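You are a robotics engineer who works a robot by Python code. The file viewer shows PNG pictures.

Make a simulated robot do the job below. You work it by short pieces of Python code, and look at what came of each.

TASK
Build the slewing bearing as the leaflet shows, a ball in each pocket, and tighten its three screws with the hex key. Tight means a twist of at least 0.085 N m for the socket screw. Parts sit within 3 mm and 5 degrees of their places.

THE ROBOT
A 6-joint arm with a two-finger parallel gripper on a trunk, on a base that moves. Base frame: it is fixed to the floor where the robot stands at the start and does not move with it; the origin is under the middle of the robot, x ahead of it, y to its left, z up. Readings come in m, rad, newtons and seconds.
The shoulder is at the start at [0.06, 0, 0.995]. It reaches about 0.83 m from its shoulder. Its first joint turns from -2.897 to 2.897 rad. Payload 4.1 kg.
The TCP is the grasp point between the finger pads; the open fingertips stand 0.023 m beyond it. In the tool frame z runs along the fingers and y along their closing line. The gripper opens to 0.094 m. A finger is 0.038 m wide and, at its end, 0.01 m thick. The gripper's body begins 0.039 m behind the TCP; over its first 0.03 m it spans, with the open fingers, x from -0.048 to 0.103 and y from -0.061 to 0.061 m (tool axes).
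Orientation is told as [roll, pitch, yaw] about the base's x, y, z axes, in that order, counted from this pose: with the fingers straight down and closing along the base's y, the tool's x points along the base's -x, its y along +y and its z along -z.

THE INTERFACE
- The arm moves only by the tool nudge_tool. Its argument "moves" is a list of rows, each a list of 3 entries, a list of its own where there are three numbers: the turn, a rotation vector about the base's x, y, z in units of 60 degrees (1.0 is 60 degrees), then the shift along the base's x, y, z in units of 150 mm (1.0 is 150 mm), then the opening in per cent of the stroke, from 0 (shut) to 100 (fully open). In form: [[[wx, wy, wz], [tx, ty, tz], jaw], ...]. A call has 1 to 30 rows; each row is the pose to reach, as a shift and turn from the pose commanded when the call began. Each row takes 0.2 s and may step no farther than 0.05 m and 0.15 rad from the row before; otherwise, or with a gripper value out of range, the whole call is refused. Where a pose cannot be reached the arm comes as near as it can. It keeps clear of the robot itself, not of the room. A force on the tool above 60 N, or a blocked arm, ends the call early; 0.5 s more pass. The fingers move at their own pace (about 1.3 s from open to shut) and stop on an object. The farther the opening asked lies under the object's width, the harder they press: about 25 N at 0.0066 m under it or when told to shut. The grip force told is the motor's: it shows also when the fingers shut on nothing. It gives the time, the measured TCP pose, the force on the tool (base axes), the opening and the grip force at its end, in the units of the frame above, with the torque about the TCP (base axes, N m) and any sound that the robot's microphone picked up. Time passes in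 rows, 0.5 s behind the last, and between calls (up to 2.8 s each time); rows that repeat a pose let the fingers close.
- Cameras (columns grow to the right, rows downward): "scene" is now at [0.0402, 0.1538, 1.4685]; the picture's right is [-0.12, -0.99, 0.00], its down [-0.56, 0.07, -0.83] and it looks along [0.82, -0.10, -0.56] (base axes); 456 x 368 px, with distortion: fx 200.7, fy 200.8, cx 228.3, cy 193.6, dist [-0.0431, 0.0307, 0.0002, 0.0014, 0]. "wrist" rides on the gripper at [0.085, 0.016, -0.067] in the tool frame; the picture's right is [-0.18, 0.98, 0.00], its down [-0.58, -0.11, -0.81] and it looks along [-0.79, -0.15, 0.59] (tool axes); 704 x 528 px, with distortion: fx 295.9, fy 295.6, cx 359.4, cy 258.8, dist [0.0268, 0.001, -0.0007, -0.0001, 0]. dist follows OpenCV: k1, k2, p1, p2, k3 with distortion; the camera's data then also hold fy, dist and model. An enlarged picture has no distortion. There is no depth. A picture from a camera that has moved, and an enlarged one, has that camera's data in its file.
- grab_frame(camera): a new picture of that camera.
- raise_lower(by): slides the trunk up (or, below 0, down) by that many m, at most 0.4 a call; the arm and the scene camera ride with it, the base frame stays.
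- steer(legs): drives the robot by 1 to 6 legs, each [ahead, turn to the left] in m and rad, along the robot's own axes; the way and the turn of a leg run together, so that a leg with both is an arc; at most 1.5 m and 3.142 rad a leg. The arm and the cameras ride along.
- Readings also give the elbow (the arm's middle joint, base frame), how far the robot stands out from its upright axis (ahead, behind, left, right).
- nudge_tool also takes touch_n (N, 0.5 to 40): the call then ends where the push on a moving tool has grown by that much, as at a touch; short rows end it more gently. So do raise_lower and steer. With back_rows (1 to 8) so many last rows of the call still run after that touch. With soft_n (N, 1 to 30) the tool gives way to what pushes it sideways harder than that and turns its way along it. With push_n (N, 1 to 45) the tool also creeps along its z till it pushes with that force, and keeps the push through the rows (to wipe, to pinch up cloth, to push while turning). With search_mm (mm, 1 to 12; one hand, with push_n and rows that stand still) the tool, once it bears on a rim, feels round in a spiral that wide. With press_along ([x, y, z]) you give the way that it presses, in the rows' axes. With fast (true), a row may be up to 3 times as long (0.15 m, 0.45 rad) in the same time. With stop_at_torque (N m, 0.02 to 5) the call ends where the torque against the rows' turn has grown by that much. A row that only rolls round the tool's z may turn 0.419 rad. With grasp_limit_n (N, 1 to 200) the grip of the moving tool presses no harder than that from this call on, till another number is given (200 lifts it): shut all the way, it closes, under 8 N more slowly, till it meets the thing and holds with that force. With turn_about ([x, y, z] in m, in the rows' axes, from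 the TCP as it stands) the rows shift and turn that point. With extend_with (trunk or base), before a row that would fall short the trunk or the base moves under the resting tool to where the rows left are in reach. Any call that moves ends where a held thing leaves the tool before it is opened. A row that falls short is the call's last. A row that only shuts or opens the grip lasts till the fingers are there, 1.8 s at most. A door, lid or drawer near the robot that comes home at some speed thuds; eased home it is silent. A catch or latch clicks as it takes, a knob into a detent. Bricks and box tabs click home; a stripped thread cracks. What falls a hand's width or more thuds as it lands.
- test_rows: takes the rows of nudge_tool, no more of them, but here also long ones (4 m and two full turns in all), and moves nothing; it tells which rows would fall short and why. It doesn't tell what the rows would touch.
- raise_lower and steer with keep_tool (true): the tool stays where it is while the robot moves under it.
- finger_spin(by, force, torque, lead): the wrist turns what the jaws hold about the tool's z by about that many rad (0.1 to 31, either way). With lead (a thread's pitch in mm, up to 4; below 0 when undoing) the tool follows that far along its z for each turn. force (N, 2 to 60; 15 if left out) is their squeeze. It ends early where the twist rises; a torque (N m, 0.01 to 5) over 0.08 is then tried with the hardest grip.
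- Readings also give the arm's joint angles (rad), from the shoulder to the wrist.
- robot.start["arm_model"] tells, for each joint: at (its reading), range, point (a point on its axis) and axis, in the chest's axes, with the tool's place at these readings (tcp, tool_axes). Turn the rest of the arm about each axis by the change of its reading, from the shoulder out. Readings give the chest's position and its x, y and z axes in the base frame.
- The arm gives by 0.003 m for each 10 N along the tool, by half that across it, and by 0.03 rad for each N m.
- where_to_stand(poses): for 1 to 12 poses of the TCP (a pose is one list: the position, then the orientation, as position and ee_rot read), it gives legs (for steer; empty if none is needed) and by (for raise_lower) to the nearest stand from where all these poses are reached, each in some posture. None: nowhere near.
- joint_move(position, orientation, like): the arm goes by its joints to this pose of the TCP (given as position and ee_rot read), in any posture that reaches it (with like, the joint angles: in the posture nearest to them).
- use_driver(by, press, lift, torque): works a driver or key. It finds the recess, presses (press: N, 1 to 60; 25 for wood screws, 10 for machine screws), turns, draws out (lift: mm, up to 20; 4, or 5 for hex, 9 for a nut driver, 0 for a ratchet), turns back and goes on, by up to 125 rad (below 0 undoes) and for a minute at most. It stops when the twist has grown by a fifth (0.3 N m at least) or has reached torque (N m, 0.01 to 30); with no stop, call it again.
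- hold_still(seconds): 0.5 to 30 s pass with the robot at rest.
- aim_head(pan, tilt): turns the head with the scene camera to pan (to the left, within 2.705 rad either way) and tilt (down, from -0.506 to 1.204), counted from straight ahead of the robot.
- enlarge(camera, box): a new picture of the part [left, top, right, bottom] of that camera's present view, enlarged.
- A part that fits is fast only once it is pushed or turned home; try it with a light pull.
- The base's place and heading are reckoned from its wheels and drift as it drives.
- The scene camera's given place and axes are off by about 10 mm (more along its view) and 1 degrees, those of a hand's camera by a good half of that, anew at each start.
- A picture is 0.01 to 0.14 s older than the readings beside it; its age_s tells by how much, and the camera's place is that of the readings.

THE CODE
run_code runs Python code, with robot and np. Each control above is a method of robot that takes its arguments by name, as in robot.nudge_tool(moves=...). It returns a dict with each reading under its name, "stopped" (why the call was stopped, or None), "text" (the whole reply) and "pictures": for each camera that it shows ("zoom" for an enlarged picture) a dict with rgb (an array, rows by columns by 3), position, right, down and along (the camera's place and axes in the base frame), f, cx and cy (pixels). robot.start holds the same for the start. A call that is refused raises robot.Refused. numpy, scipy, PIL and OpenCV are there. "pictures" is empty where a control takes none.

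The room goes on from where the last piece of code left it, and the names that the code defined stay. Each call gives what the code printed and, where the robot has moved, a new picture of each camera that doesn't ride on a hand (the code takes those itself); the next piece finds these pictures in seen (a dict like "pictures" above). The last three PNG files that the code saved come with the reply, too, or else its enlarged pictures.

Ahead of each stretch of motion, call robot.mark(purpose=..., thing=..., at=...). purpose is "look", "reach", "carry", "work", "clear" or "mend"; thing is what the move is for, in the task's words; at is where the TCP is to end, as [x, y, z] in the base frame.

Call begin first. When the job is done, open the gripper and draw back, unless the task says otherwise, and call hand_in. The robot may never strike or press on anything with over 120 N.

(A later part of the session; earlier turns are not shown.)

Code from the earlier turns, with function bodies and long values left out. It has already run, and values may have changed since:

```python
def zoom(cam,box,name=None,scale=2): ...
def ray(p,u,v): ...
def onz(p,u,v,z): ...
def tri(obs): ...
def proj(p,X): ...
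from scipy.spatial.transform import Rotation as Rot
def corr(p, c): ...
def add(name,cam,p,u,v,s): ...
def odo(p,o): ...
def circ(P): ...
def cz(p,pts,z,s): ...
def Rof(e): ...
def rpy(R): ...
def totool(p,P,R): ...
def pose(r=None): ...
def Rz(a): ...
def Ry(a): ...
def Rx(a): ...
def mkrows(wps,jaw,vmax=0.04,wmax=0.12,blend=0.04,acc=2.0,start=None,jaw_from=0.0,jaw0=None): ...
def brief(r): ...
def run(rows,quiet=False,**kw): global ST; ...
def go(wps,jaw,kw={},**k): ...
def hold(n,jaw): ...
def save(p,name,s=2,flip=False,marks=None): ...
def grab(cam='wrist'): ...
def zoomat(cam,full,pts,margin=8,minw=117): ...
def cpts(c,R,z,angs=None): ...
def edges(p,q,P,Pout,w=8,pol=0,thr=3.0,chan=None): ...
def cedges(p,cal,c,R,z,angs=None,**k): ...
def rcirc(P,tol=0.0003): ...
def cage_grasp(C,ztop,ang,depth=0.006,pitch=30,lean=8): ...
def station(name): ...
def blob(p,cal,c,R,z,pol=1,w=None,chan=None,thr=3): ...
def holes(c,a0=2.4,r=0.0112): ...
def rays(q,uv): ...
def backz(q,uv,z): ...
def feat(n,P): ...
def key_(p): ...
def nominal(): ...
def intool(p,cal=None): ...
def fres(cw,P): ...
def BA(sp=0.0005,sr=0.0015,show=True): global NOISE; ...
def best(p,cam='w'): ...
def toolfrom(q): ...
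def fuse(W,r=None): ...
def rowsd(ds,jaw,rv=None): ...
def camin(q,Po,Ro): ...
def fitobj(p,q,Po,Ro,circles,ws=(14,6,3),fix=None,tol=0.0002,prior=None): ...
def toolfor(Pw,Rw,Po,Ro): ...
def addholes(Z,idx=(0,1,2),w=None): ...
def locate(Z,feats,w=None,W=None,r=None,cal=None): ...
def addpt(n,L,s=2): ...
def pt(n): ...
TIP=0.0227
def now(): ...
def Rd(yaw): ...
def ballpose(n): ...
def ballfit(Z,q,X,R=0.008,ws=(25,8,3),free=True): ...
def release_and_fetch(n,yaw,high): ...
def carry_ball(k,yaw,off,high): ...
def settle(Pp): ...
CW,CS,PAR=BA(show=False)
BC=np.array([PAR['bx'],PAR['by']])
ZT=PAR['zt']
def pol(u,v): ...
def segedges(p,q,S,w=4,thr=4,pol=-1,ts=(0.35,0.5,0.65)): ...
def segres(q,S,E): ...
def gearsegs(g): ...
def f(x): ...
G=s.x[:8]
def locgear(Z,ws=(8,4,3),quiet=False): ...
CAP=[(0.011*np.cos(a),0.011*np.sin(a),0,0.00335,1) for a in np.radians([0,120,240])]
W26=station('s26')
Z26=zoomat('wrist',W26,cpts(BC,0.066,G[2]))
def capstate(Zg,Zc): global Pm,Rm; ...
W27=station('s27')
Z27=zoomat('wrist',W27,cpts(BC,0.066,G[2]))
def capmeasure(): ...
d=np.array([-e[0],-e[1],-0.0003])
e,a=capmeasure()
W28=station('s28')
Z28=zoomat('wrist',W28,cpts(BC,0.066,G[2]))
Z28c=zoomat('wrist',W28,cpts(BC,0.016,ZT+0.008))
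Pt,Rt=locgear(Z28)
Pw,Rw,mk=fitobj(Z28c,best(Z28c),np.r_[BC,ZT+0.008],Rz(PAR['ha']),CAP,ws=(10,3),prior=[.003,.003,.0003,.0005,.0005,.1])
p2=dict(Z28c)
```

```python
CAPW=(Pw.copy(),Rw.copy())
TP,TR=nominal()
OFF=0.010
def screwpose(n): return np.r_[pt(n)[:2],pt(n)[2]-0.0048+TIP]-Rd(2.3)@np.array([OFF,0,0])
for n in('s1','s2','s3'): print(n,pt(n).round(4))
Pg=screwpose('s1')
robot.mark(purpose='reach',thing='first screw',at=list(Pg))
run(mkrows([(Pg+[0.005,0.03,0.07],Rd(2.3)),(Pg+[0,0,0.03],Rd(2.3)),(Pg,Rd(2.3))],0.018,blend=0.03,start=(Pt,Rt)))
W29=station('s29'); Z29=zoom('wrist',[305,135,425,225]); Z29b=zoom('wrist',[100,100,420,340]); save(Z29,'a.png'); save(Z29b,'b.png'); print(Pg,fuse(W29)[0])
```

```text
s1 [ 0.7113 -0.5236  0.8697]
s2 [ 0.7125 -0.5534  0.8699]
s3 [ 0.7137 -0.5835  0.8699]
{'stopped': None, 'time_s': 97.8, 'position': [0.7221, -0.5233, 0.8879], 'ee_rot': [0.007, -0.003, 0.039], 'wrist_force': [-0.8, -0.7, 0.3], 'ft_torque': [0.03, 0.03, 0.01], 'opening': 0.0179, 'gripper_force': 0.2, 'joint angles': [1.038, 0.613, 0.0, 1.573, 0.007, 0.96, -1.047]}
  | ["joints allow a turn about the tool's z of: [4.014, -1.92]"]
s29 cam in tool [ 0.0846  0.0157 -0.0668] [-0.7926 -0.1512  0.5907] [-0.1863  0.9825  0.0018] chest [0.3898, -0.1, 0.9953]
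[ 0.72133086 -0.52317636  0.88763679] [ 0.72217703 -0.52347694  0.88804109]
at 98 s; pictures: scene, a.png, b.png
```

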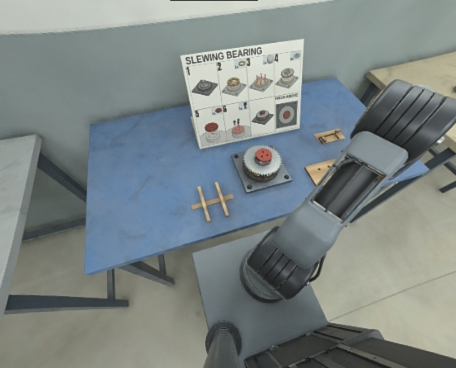

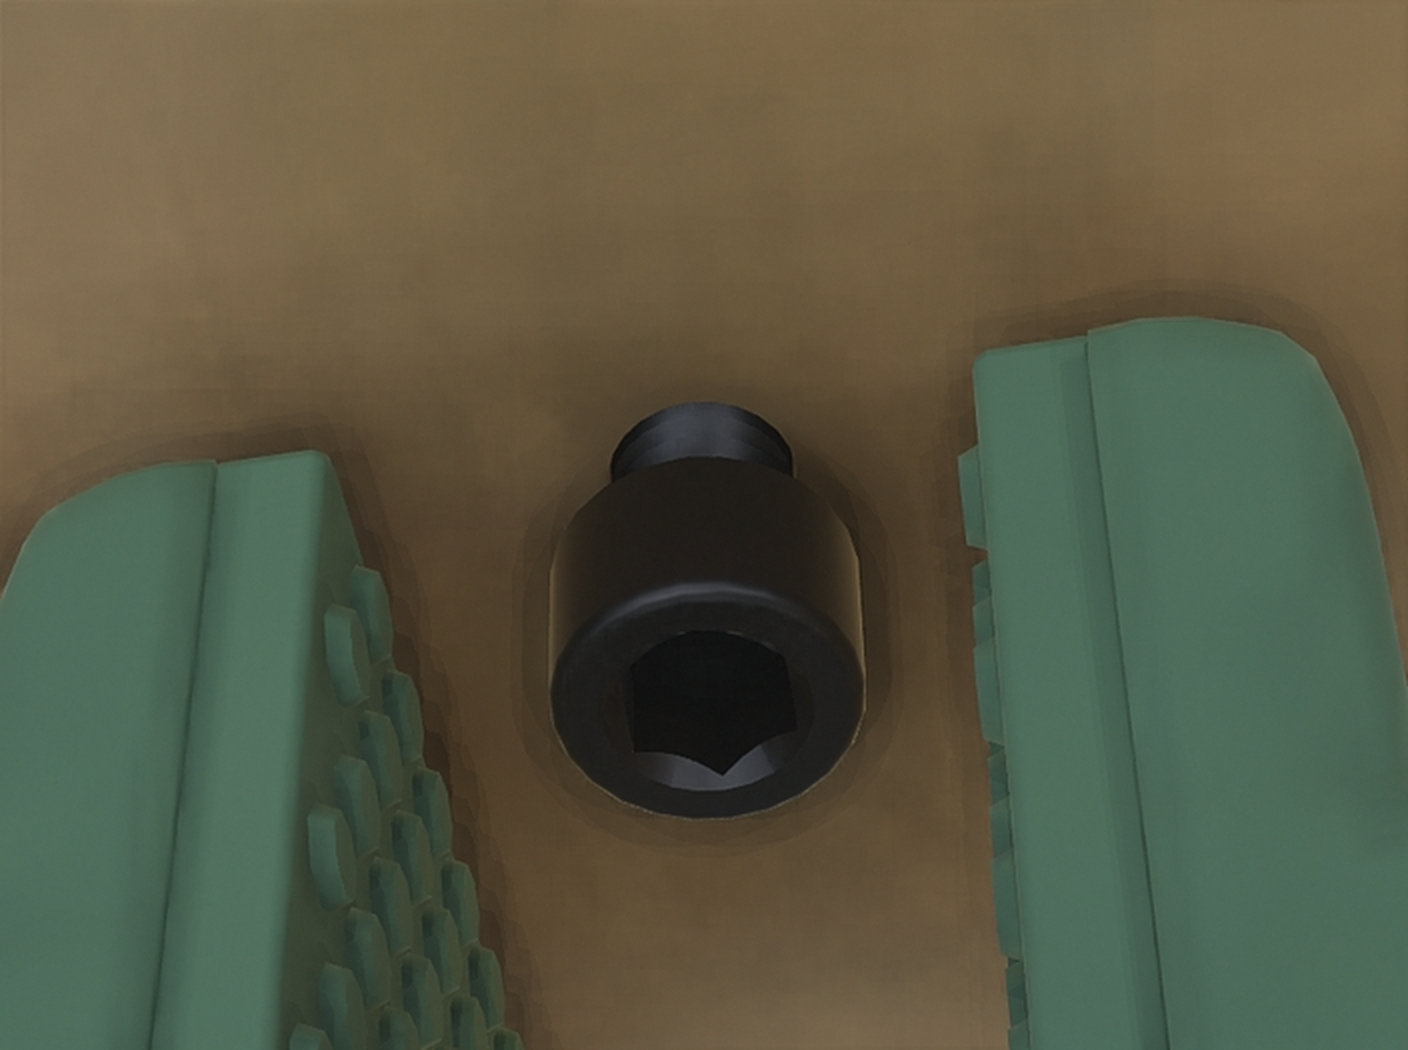

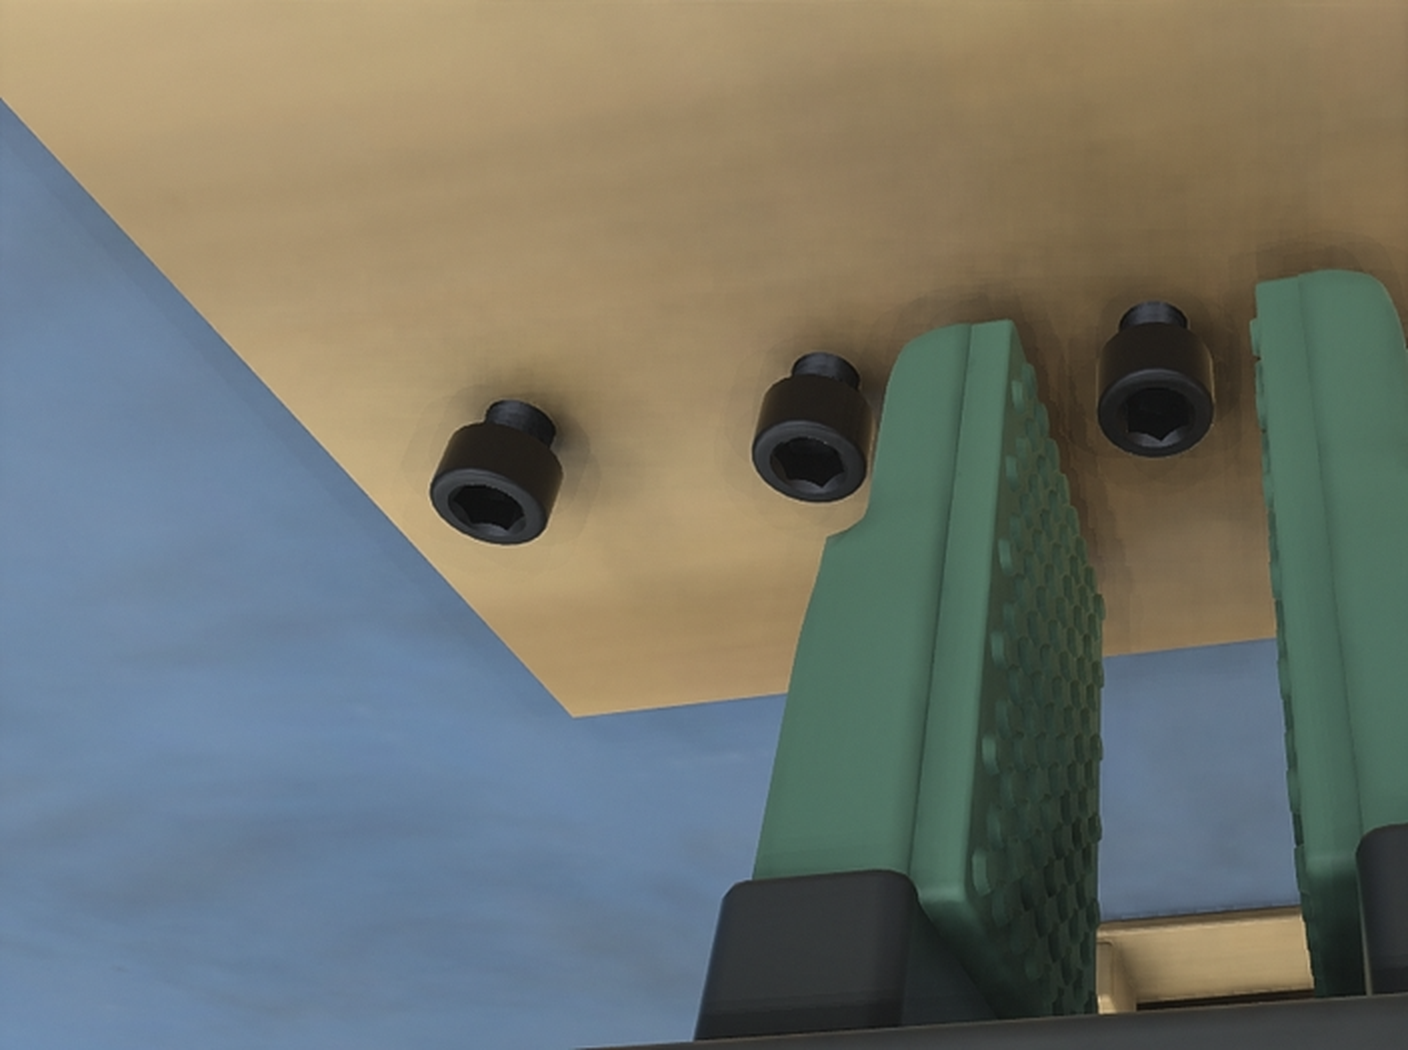

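```python
def w_cam(Z,P,R): return totool(intool(Z),-R.T@P,R.T)
def bright(p,g=0.5):
    p2=dict(p); p2['rgb']=(255*(p['rgb']/255.)**g).astype(np.uint8); return p2
Pt,Rt=fuse(W29); q=w_cam(Z29,Pt,Rt)
Hw=onz(q,709/2,708/2,pt('s1')[2]); Hs=Rt.T@(Hw-Pt); print('head top',Hw,'in tool',Hs)
print('shank at board',cz(q,[(612,468),(702,402),(793,465),(640,420),(765,419)],pt('boardBL')[2],2),pt('boardBL')[2])
run(hold(1,0.0))
Pt,Rt=now()
def caphole(i): return CAPW[0]+CAPW[1]@np.array([CAP[i][0],CAP[i][1],0])
Rp=Rd(2.3); Pp=caphole(2)+[0,0,0.005+0.019]-Rp@np.array([Hs[0],0,Hs[2]])
robot.mark(purpose='carry',thing='first screw',at=list(Pp-[0,0,0.013]))
rows=mkrows([(Pt+[0,0,0.07],Rt),(Pp+[0,0,0.02],Rp),(Pp,Rp)],0.0,blend=0.035,start=(Pt,Rt))
rows=rowsd([[0,0,0.003]],0.0)+rows+[rows[-1]]
run(rows)
W30=station('s30'); Z30=zoomat('wrist',W30,cpts(BC,0.066,G[2])); Z30c=zoom('wrist',[310,110,450,215]); save(bright(Z30c,0.6),'a.png'); save(Z30,'b.png',1)
Pt,Rt=locgear(Z30); print(Pt-Pp)
```

```text
head top [ 0.71225203 -0.52332516  0.86973679] in tool [0.00996995 0.00042639 0.01827552]
shank at board (array([ 0.712 , -0.5233]), np.float64(0.003), 3e-05) 0.8590406997600182
{'stopped': None, 'time_s': 98.6, 'position': [0.7221, -0.523, 0.8879], 'ee_rot': [-0.002, 0.0, 0.038], 'wrist_force': [-0.1, 0.1, 0.0], 'ft_torque': [0.02, -0.01, 0.0], 'opening': 0.0085, 'gripper_force': 25.0, 'joint angles': [1.037, 0.609, 0.0, 1.58, 0.0, 0.951, -1.04]}
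  | ['mean force: [0.31, -0.14, -0.25]', "joints allow a turn about the tool's z of: [4.014, -1.92]"]
{'stopped': None, 'time_s': 101.6, 'position': [0.7926, -0.2054, 0.9711], 'ee_rot': [0.001, -0.002, 0.038], 'wrist_force': [-0.7, 0.2, -0.4], 'ft_torque': [0.01, 0.02, -0.03], 'opening': 0.0085, 'gripper_force': 25.2, 'joint angles': [0.339, 0.066, 0.0, 2.093, 0.003, 0.979, -0.347]}
  | ["joints allow a turn about the tool's z of: [3.316, -2.618]"]
s30 cam in tool [ 0.0872  0.0152 -0.0653] [-0.7938 -0.1469  0.5901] [-0.1835  0.983  -0.0021] chest [0.3899, -0.0999, 0.9953]
gear edges 358 inliers 354 [-0.0003 -0.0005  0.0008  0.0007  0.0013  0.001 ]
[-8.64976742e-04  3.59351893e-05 -4.98159031e-04]
at 102 s; pictures: scene, a.png, b.png
```

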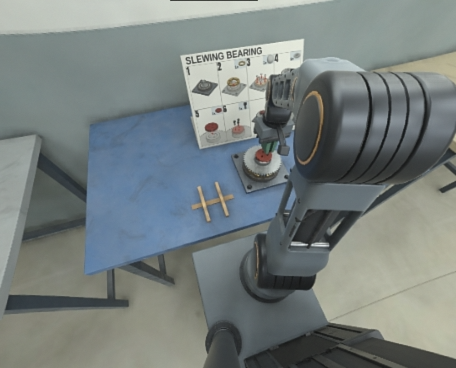

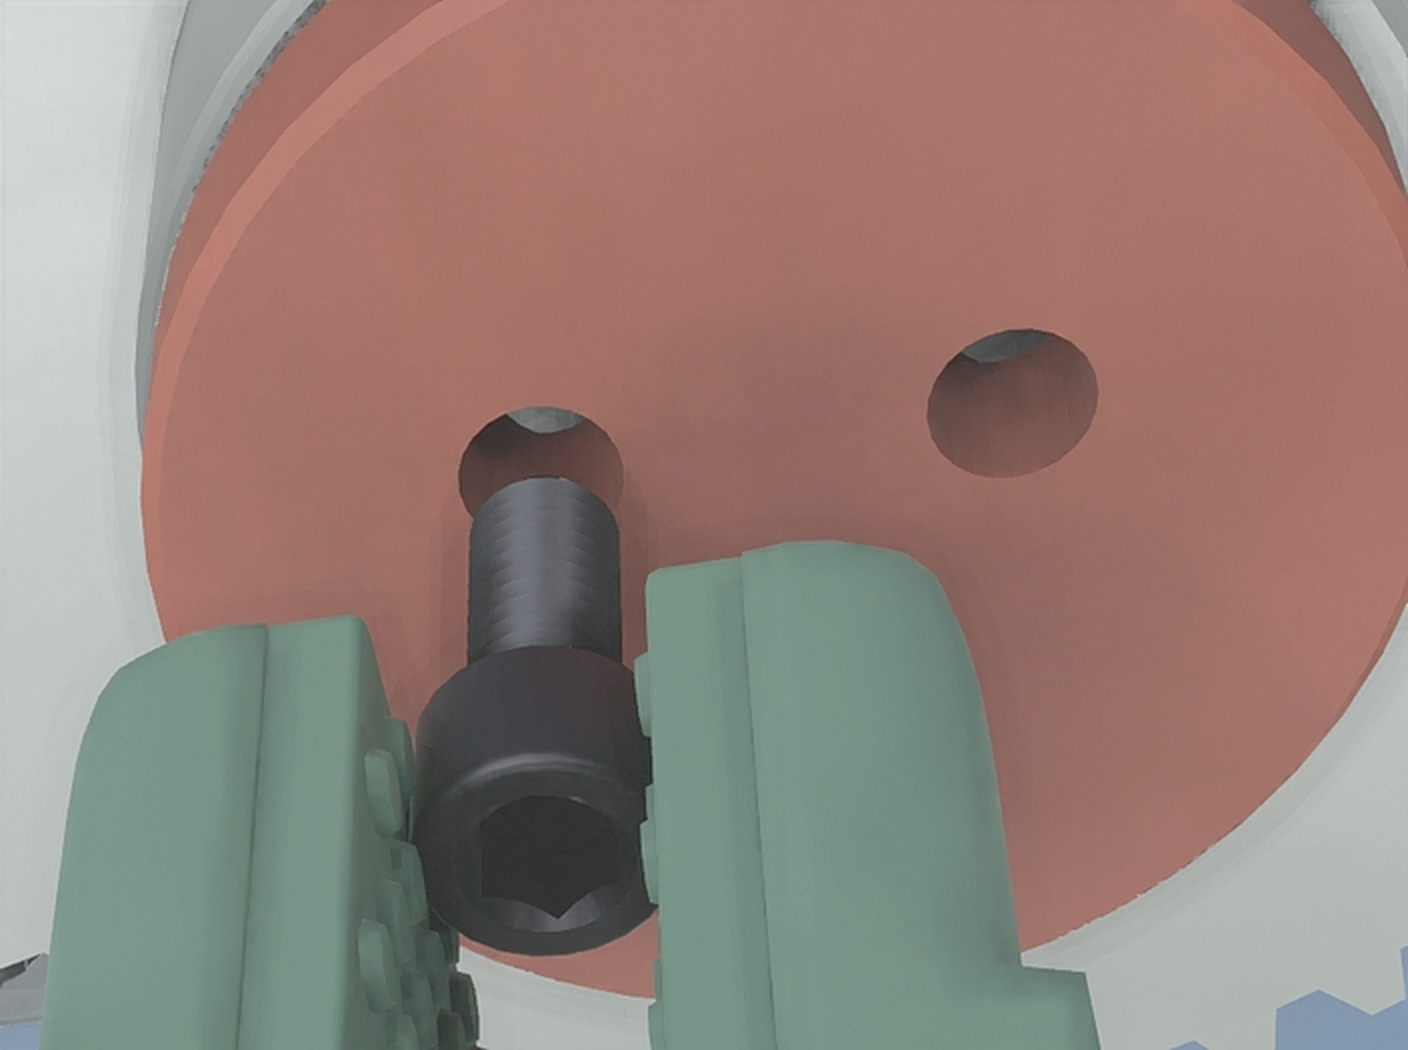

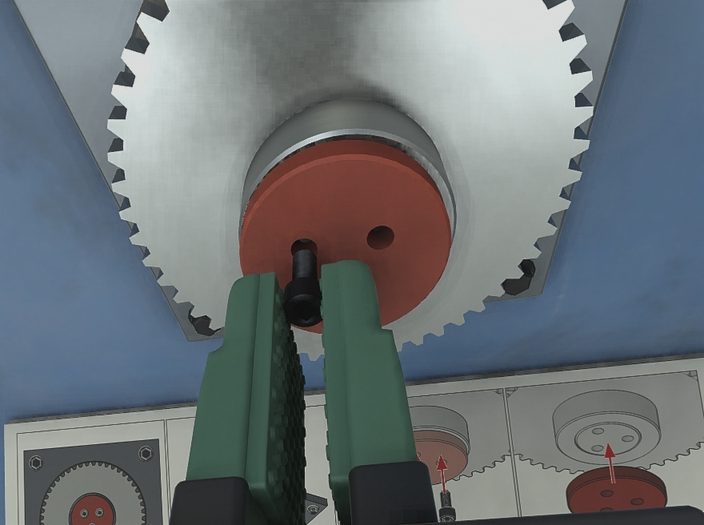

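```python
T=intool(Z30c)
def onpl(p,u,v,ax,val):
    o,d=ray(p,u,v); return o+d*(val-o[ax])/d[ax]
print('head top',onpl(T,543/2,863/2,2,Hs[2]))
print('head near lower edge',onpl(T,545/2,646/2,0,Hs[0]+0.005),'tip near edge',onpl(T,545/2,479/2,0,Hs[0]+0.003),onpl(T,545/2,479/2,0,Hs[0]+0.0025),'far top',onpl(T,540/2,954/2,0,Hs[0]-0.0045))
# overlay of a straight screw
mk=[]
for R_,z in((0.005,0.0005),(0.005,0.006),(0.003,0.018),(0.003,0.019),(0.0033,0)):
    mk+=[proj(T,X) for X in cpts([Hs[0],0],R_,Hs[2]+z)]
Pw,Rw,m2=fitobj(Z30c,best(Z30c),*CAPW,CAP[1:],ws=(6,3),prior=[.003,.003,.00002,.0002,.0002,.02]); print('cap error mm',((Pw-np.r_[BC,ZT+0.008])*1000).round(2))
save(bright(Z30c,0.6),'a.png',marks=mk)
print('axis - cap hole',(Pt+Rt@[Hs[0],0,Hs[2]+0.019]-caphole(2))*1000)
```

```text
head top [ 0.00975153 -0.00015901  0.01827552]
head near lower edge [0.01496995 0.00082193 0.02368306] tip near edge [0.01296995 0.0005929  0.03627828] [0.01246995 0.0005159  0.03699311] far top [ 0.00546995 -0.00098425  0.01816244]
fit: n 61 inliers 60 median mm 0.02
cap error mm [-0.42 -0.94 -0.15]
axis - cap hole [-0.71346948  0.1494337   4.46063569]
at 102 s; pictures: a.png
```

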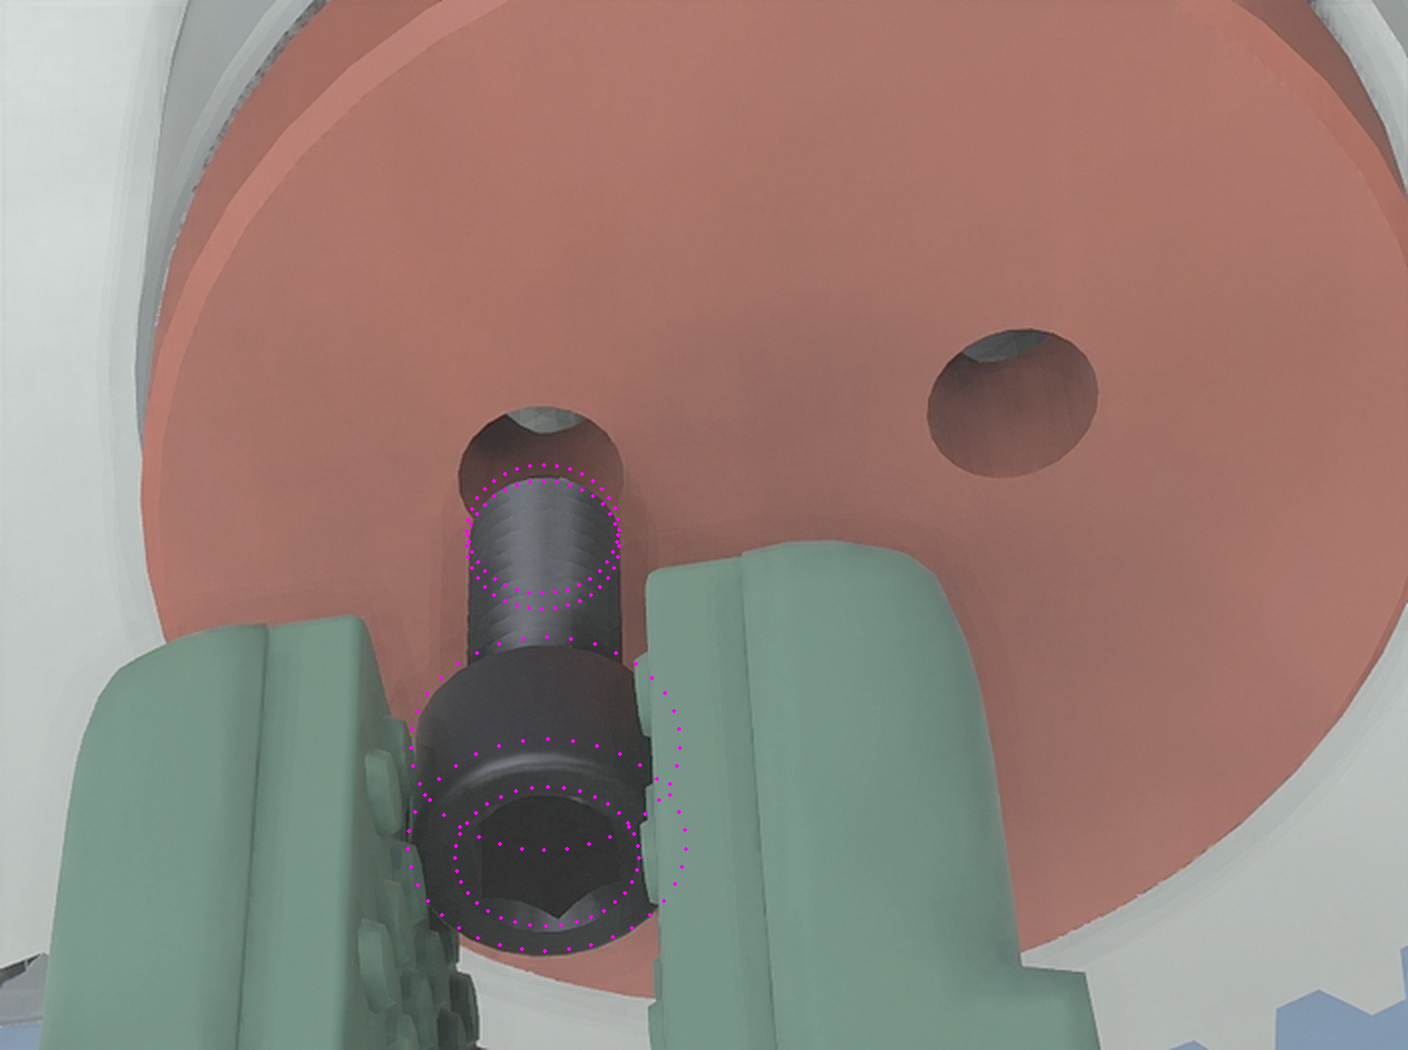

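```python
Hs=np.array([0.0098,0,0.018]); LS=0.019
def posthole(i): return np.array(feat('hole%d'%i,PAR)[:3])
tip=Pt+Rt@(Hs+[0,0,LS]); d1=(caphole(2)-tip)*[1,1,0]; d2=(posthole(2)-tip)*[1,1,0]; print(d1,d2,tip[2]-ZT)
rows=rowsd([d1+[0,0,-h] for h in(0.002,0.0035,0.005,0.007,0.009)]+[d2+[0,0,-h] for h in(0.0105,0.0115,0.0125,0.0135,0.0145,0.0155)],0.0)
run(rows,touch_n=4)
def screwlook(i,name='a.png'):
    W=grab(); Zg=zoomat('wrist',W,cpts(BC,0.066,G[2])); Zc=zoom('wrist',[290,110,470,245]); Pt,Rt=locgear(Zg)
    tip=Pt+Rt@(Hs+[0,0,LS]); print('tip - post hole mm',((tip-posthole(i))*1000).round(2)); save(bright(Zc,0.6),name)
    return Pt,Rt,Zg,Zc
Pt,Rt,Zg,Zc=screwlook(2)
```

```text
[ 0.00054477 -0.00015522 -0.        ] [ 0.00100554  0.00079699 -0.        ] 0.012580385266008687
{'stopped': "stopped in row 9: the force on the tool changed by as much as was asked; the commanded pose now lies on the row's line, as far along as the tool got", 'time_s': 103.9, 'position': [0.7929, -0.2044, 0.959], 'ee_rot': [0.003, -0.004, 0.038], 'wrist_force': [0.4, 1.2, -0.4], 'ft_torque': [0.02, -0.03, -0.01], 'opening': 0.0085, 'gripper_force': 24.7, 'joint angles': [0.337, 0.089, 0.0, 2.108, 0.005, 0.941, -0.344]}
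  | ["joints allow a turn about the tool's z of: [3.316, -2.618]", "stopped in row 9: the force on the tool changed by as much as was asked; the commanded pose now lies on the row's line, as far along as the tool got"]
gear edges 359 inliers 353 [-0.0002 -0.0001 -0.0004  0.0004 -0.0004  0.0003]
tip - post hole mm [0.23 0.27 0.13]
at 104 s; pictures: scene, a.png
```

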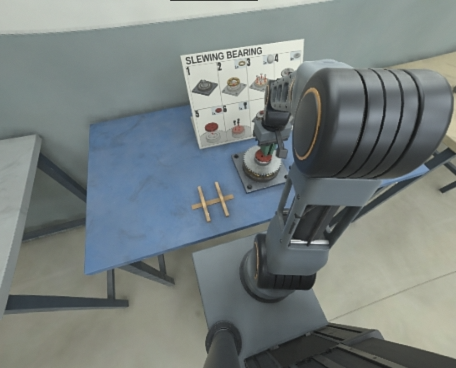

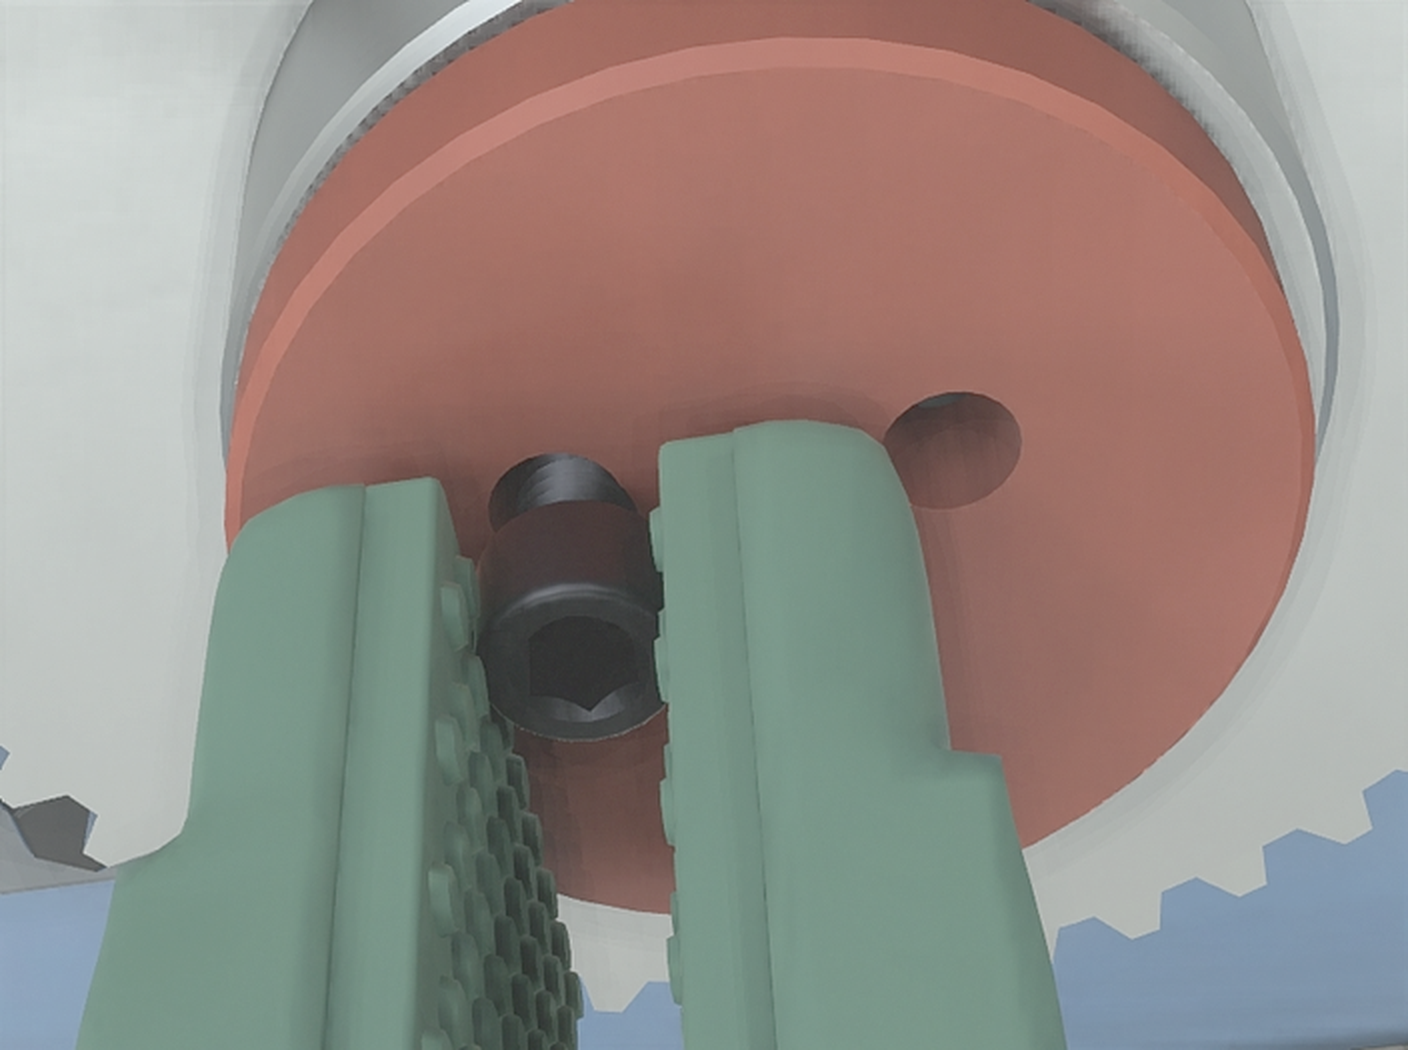

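```python
def capfit(Zc,holes_=(0,1,2),show=None):
    global CAPW
    C=[CAP[i] for i in holes_]+[(0,0,0,0.0261,0,np.arange(120,245,3))]
    p2=dict(Zc); p2['rgb']=np.clip(Zc['rgb'].astype(float)*2,0,255)
    Pw,Rw,m2=fitobj(p2,best(Zc),np.r_[CAPW[0][:2],ZT+0.00785],CAPW[1],C,ws=(9,4,3),prior=[.003,.003,.000005,.00005,.00005,.05])
    CAPW=(Pw,Rw); print('cap error mm',((Pw-np.r_[BC,ZT+0.008])*1000).round(2),'deg',round(Rot.from_matrix(Rw).as_euler('xyz',degrees=True)[2]-PAR['ha'],2),'holes',[((caphole(i)-posthole(i))[:2]*1000).round(2) for i in range(3)])
    if show: save(bright(Zc,0.6),show,marks=m2)
capfit(Zc,(1,),'a.png')
```

```text
fit: n 74 inliers 72 median mm 0.02
cap error mm [-0.4  -0.86 -0.15] deg -0.37 holes [array([-0.39, -0.93]), array([-0.35, -0.81]), array([-0.48, -0.84])]
at 104 s; pictures: a.png
```

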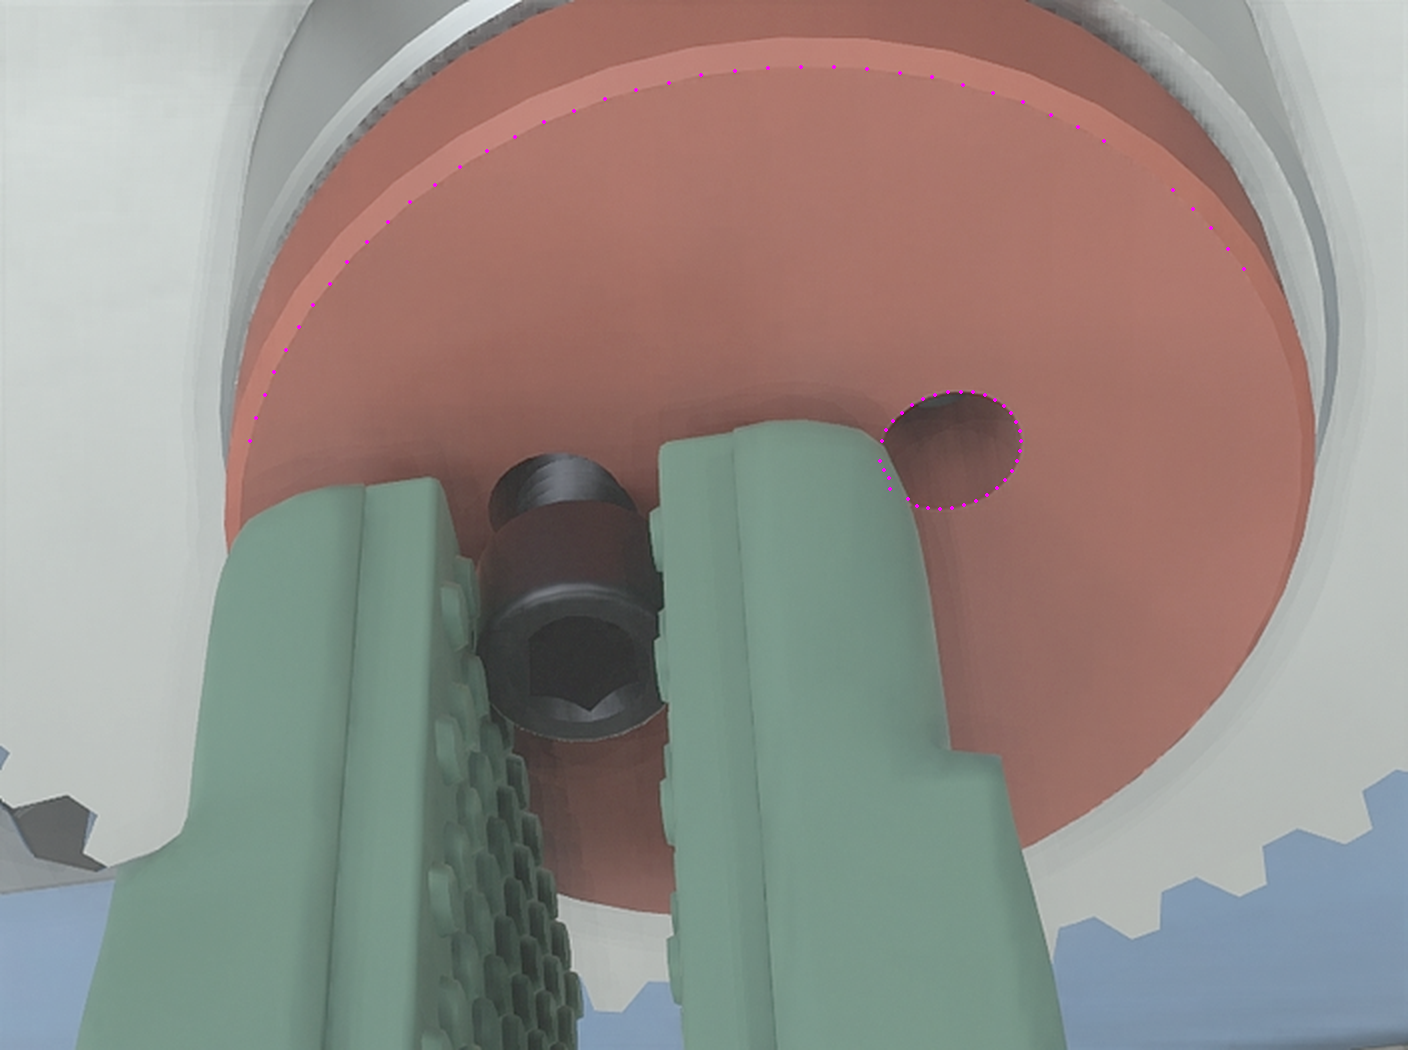

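```python
robot.mark(purpose='work',thing='first screw',at=list(Pt-[0,0,0.0015]))
run(rowsd([[-0.0002,-0.0002,-0.001],[-0.0002,-0.0002,-0.0018]],0.0))
Pt,Rt,Zg,Zc=screwlook(2)
```

```text
{'stopped': None, 'time_s': 104.5, 'position': [0.7929, -0.2044, 0.959], 'ee_rot': [0.005, -0.007, 0.038], 'wrist_force': [0.4, 2.4, 5.9], 'ft_torque': [0.08, 0.03, -0.03], 'opening': 0.0085, 'gripper_force': 25.0, 'joint angles': [0.337, 0.091, 0.0, 2.107, 0.007, 0.939, -0.346]}
  | ["joints allow a turn about the tool's z of: [3.316, -2.618]"]
gear edges 358 inliers 353 [-0.0002 -0.0001 -0.0004  0.0003 -0.0004  0.0003]
tip - post hole mm [0.23 0.24 0.12]
at 105 s; pictures: scene, a.png
```

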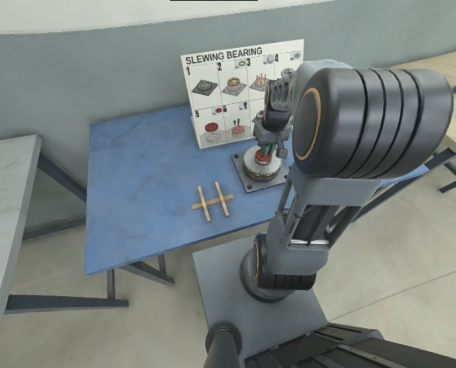

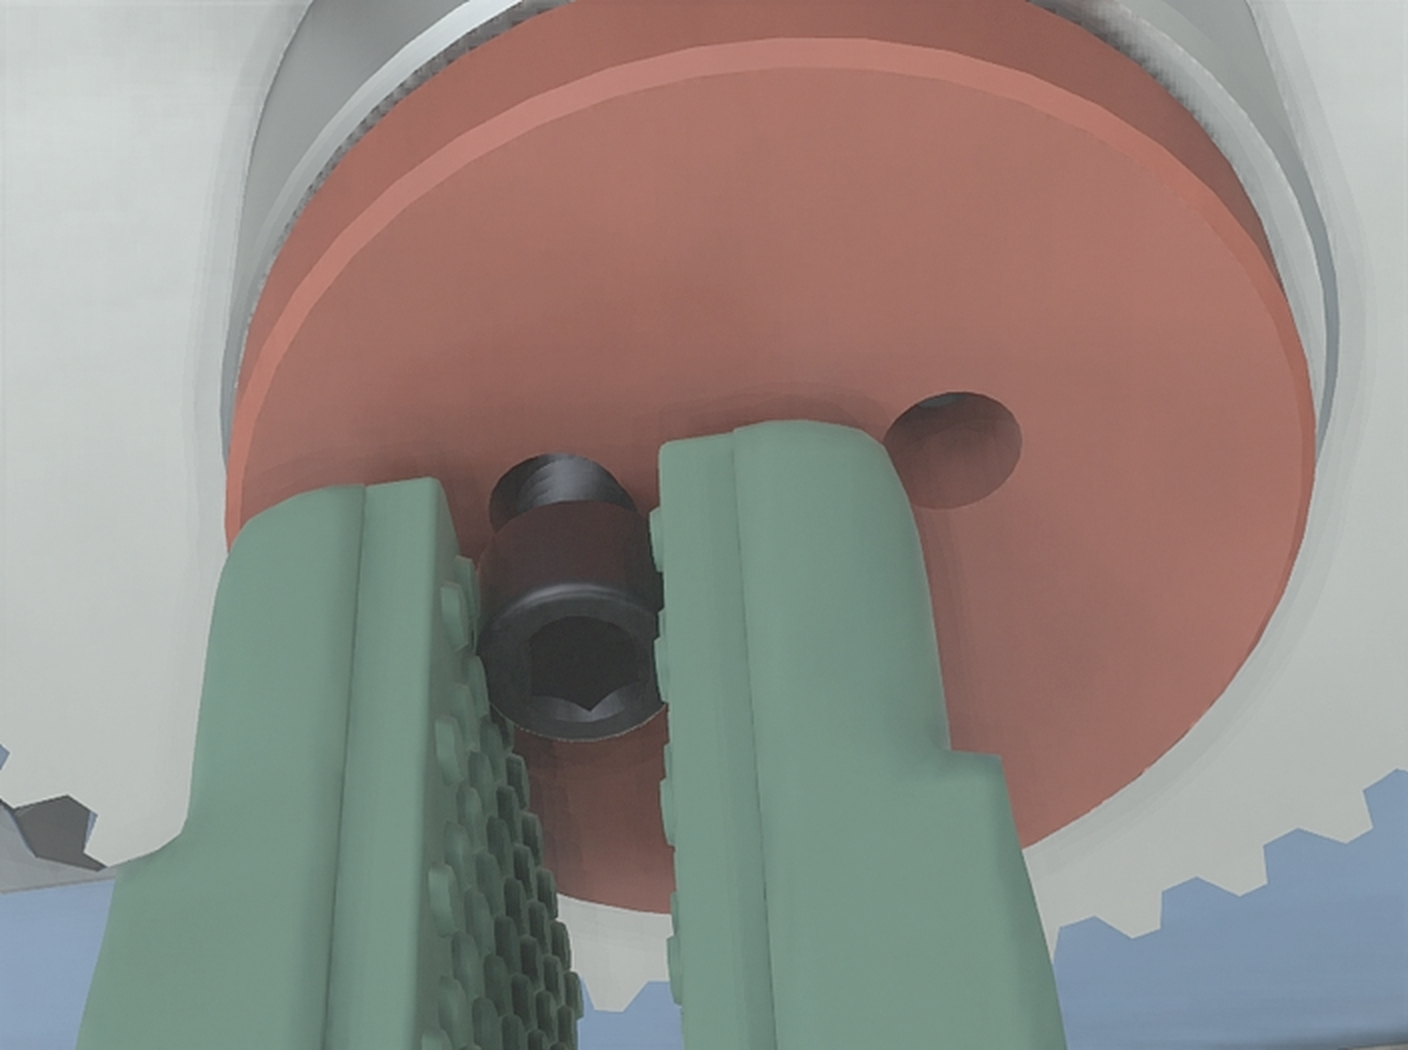

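```python
robot.mark(purpose='clear',thing='first screw',at=list(Pt+[0,0,0.03]))
run(hold(1,0.017),quiet=True)
run(rowsd([[0,0,0.006],[0,0,0.018],[0.002,-0.002,0.030]],0.017))
W31=station('s31'); Zg=zoomat('wrist',W31,cpts(BC,0.066,G[2])); Z31=zoomat('wrist',W31,cpts(BC,0.02,ZT+0.012)); Pt,Rt=locgear(Zg)
q=best(Z31); h=posthole(2)
mk=[proj(q,X) for R_,z in((0.005,0.0185),(0.005,0.013),(0.0033,0.019)) for X in cpts(h,R_,ZT+z)]
save(bright(Z31,0.6),'a.png',marks=mk); capfit(Z31,(0,1))
```

```text
{'stopped': None, 'time_s': 106.8, 'position': [0.7942, -0.2091, 0.9867], 'ee_rot': [0.003, -0.007, 0.038], 'wrist_force': [-0.2, -0.4, -0.6], 'ft_torque': [-0.02, -0.03, 0.01], 'opening': 0.0177, 'gripper_force': 0.0, 'joint angles': [0.346, 0.054, 0.0, 2.056, 0.005, 1.028, -0.353]}
  | ["joints allow a turn about the tool's z of: [3.316, -2.618]"]
s31 cam in tool [ 0.0842  0.0165 -0.0666] [-0.7916 -0.1488  0.5926] [-0.1836  0.983   0.0015] chest [0.3899, -0.1, 0.9953]
gear edges 351 inliers 350 [-0.0008  0.0001  0.0017 -0.     -0.0002  0.0003]
fit: n 88 inliers 88 median mm 0.021
cap error mm [-0.43 -0.83 -0.15] deg 0.09 holes [array([-0.42, -0.82]), array([-0.46, -0.83]), array([-0.43, -0.85])]
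at 107 s; pictures: scene, a.png
```

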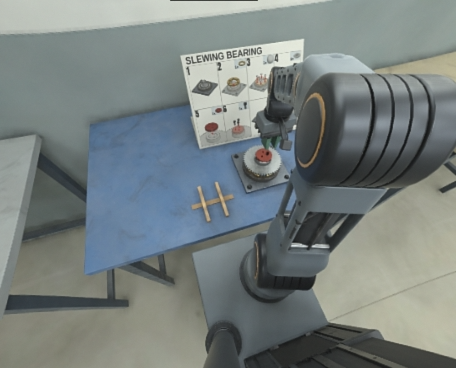

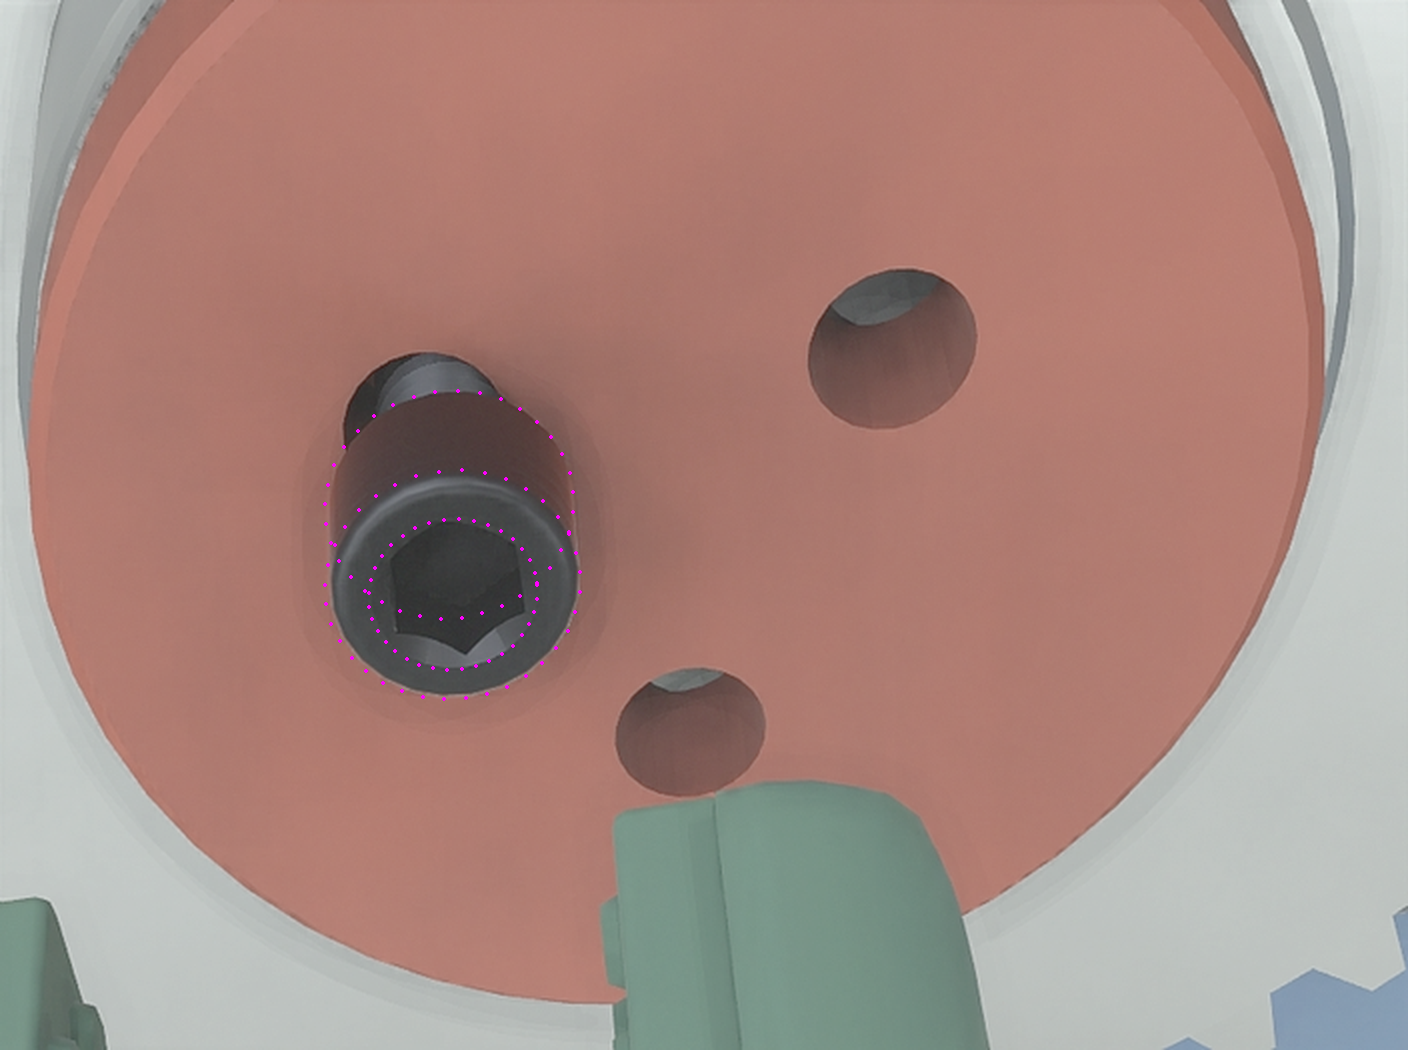

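```python
OFF=0.0115
PAR['s1_x'],PAR['s1_y']=0.7120,-0.5233
def headfit(Z,q,H,ws=(14,6,3)):
    """head of an upright screw, camera q and top centre H in a frame with z along the screw (up = sgn)"""
    pass
Pg=screwpose('s2')+[0.0005,0.0002,0]
robot.mark(purpose='reach',thing='second screw',at=list(Pg))
rows=mkrows([(Pg+[0.005,0.03,0.08],Rd(2.3)),(Pg+[0,0,0.03],Rd(2.3)),(Pg,Rd(2.3))],0.018,blend=0.03,start=(Pt,Rt)); run(rows)
W32=station('s32'); Z32=zoom('wrist',[305,135,425,225]); Z32b=zoom('wrist',[220,90,540,330]); save(bright(Z32,0.7),'a.png'); save(Z32b,'b.png'); print(Pg,fuse(W32)[0])
```

```text
{'stopped': None, 'time_s': 109.7, 'position': [0.7232, -0.5516, 0.8876], 'ee_rot': [0.0, 0.002, 0.037], 'wrist_force': [0.3, -0.7, 0.2], 'ft_torque': [-0.02, 0.0, -0.02], 'opening': 0.0177, 'gripper_force': 0.2, 'joint angles': [1.061, 0.684, 0.0, 1.452, -0.002, 1.004, -1.065]}
  | ["joints allow a turn about the tool's z of: [4.014, -1.92]"]
s32 cam in tool [ 0.0856  0.0153 -0.0675] [-0.7934 -0.1478  0.5905] [-1.829e-01  9.831e-01  5.000e-04] chest [0.3899, -0.1001, 0.9953]
[ 0.72447237 -0.55278574  0.88782524] [ 0.72279512 -0.55181505  0.88809771]
at 110 s; pictures: scene, a.png, b.png
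```

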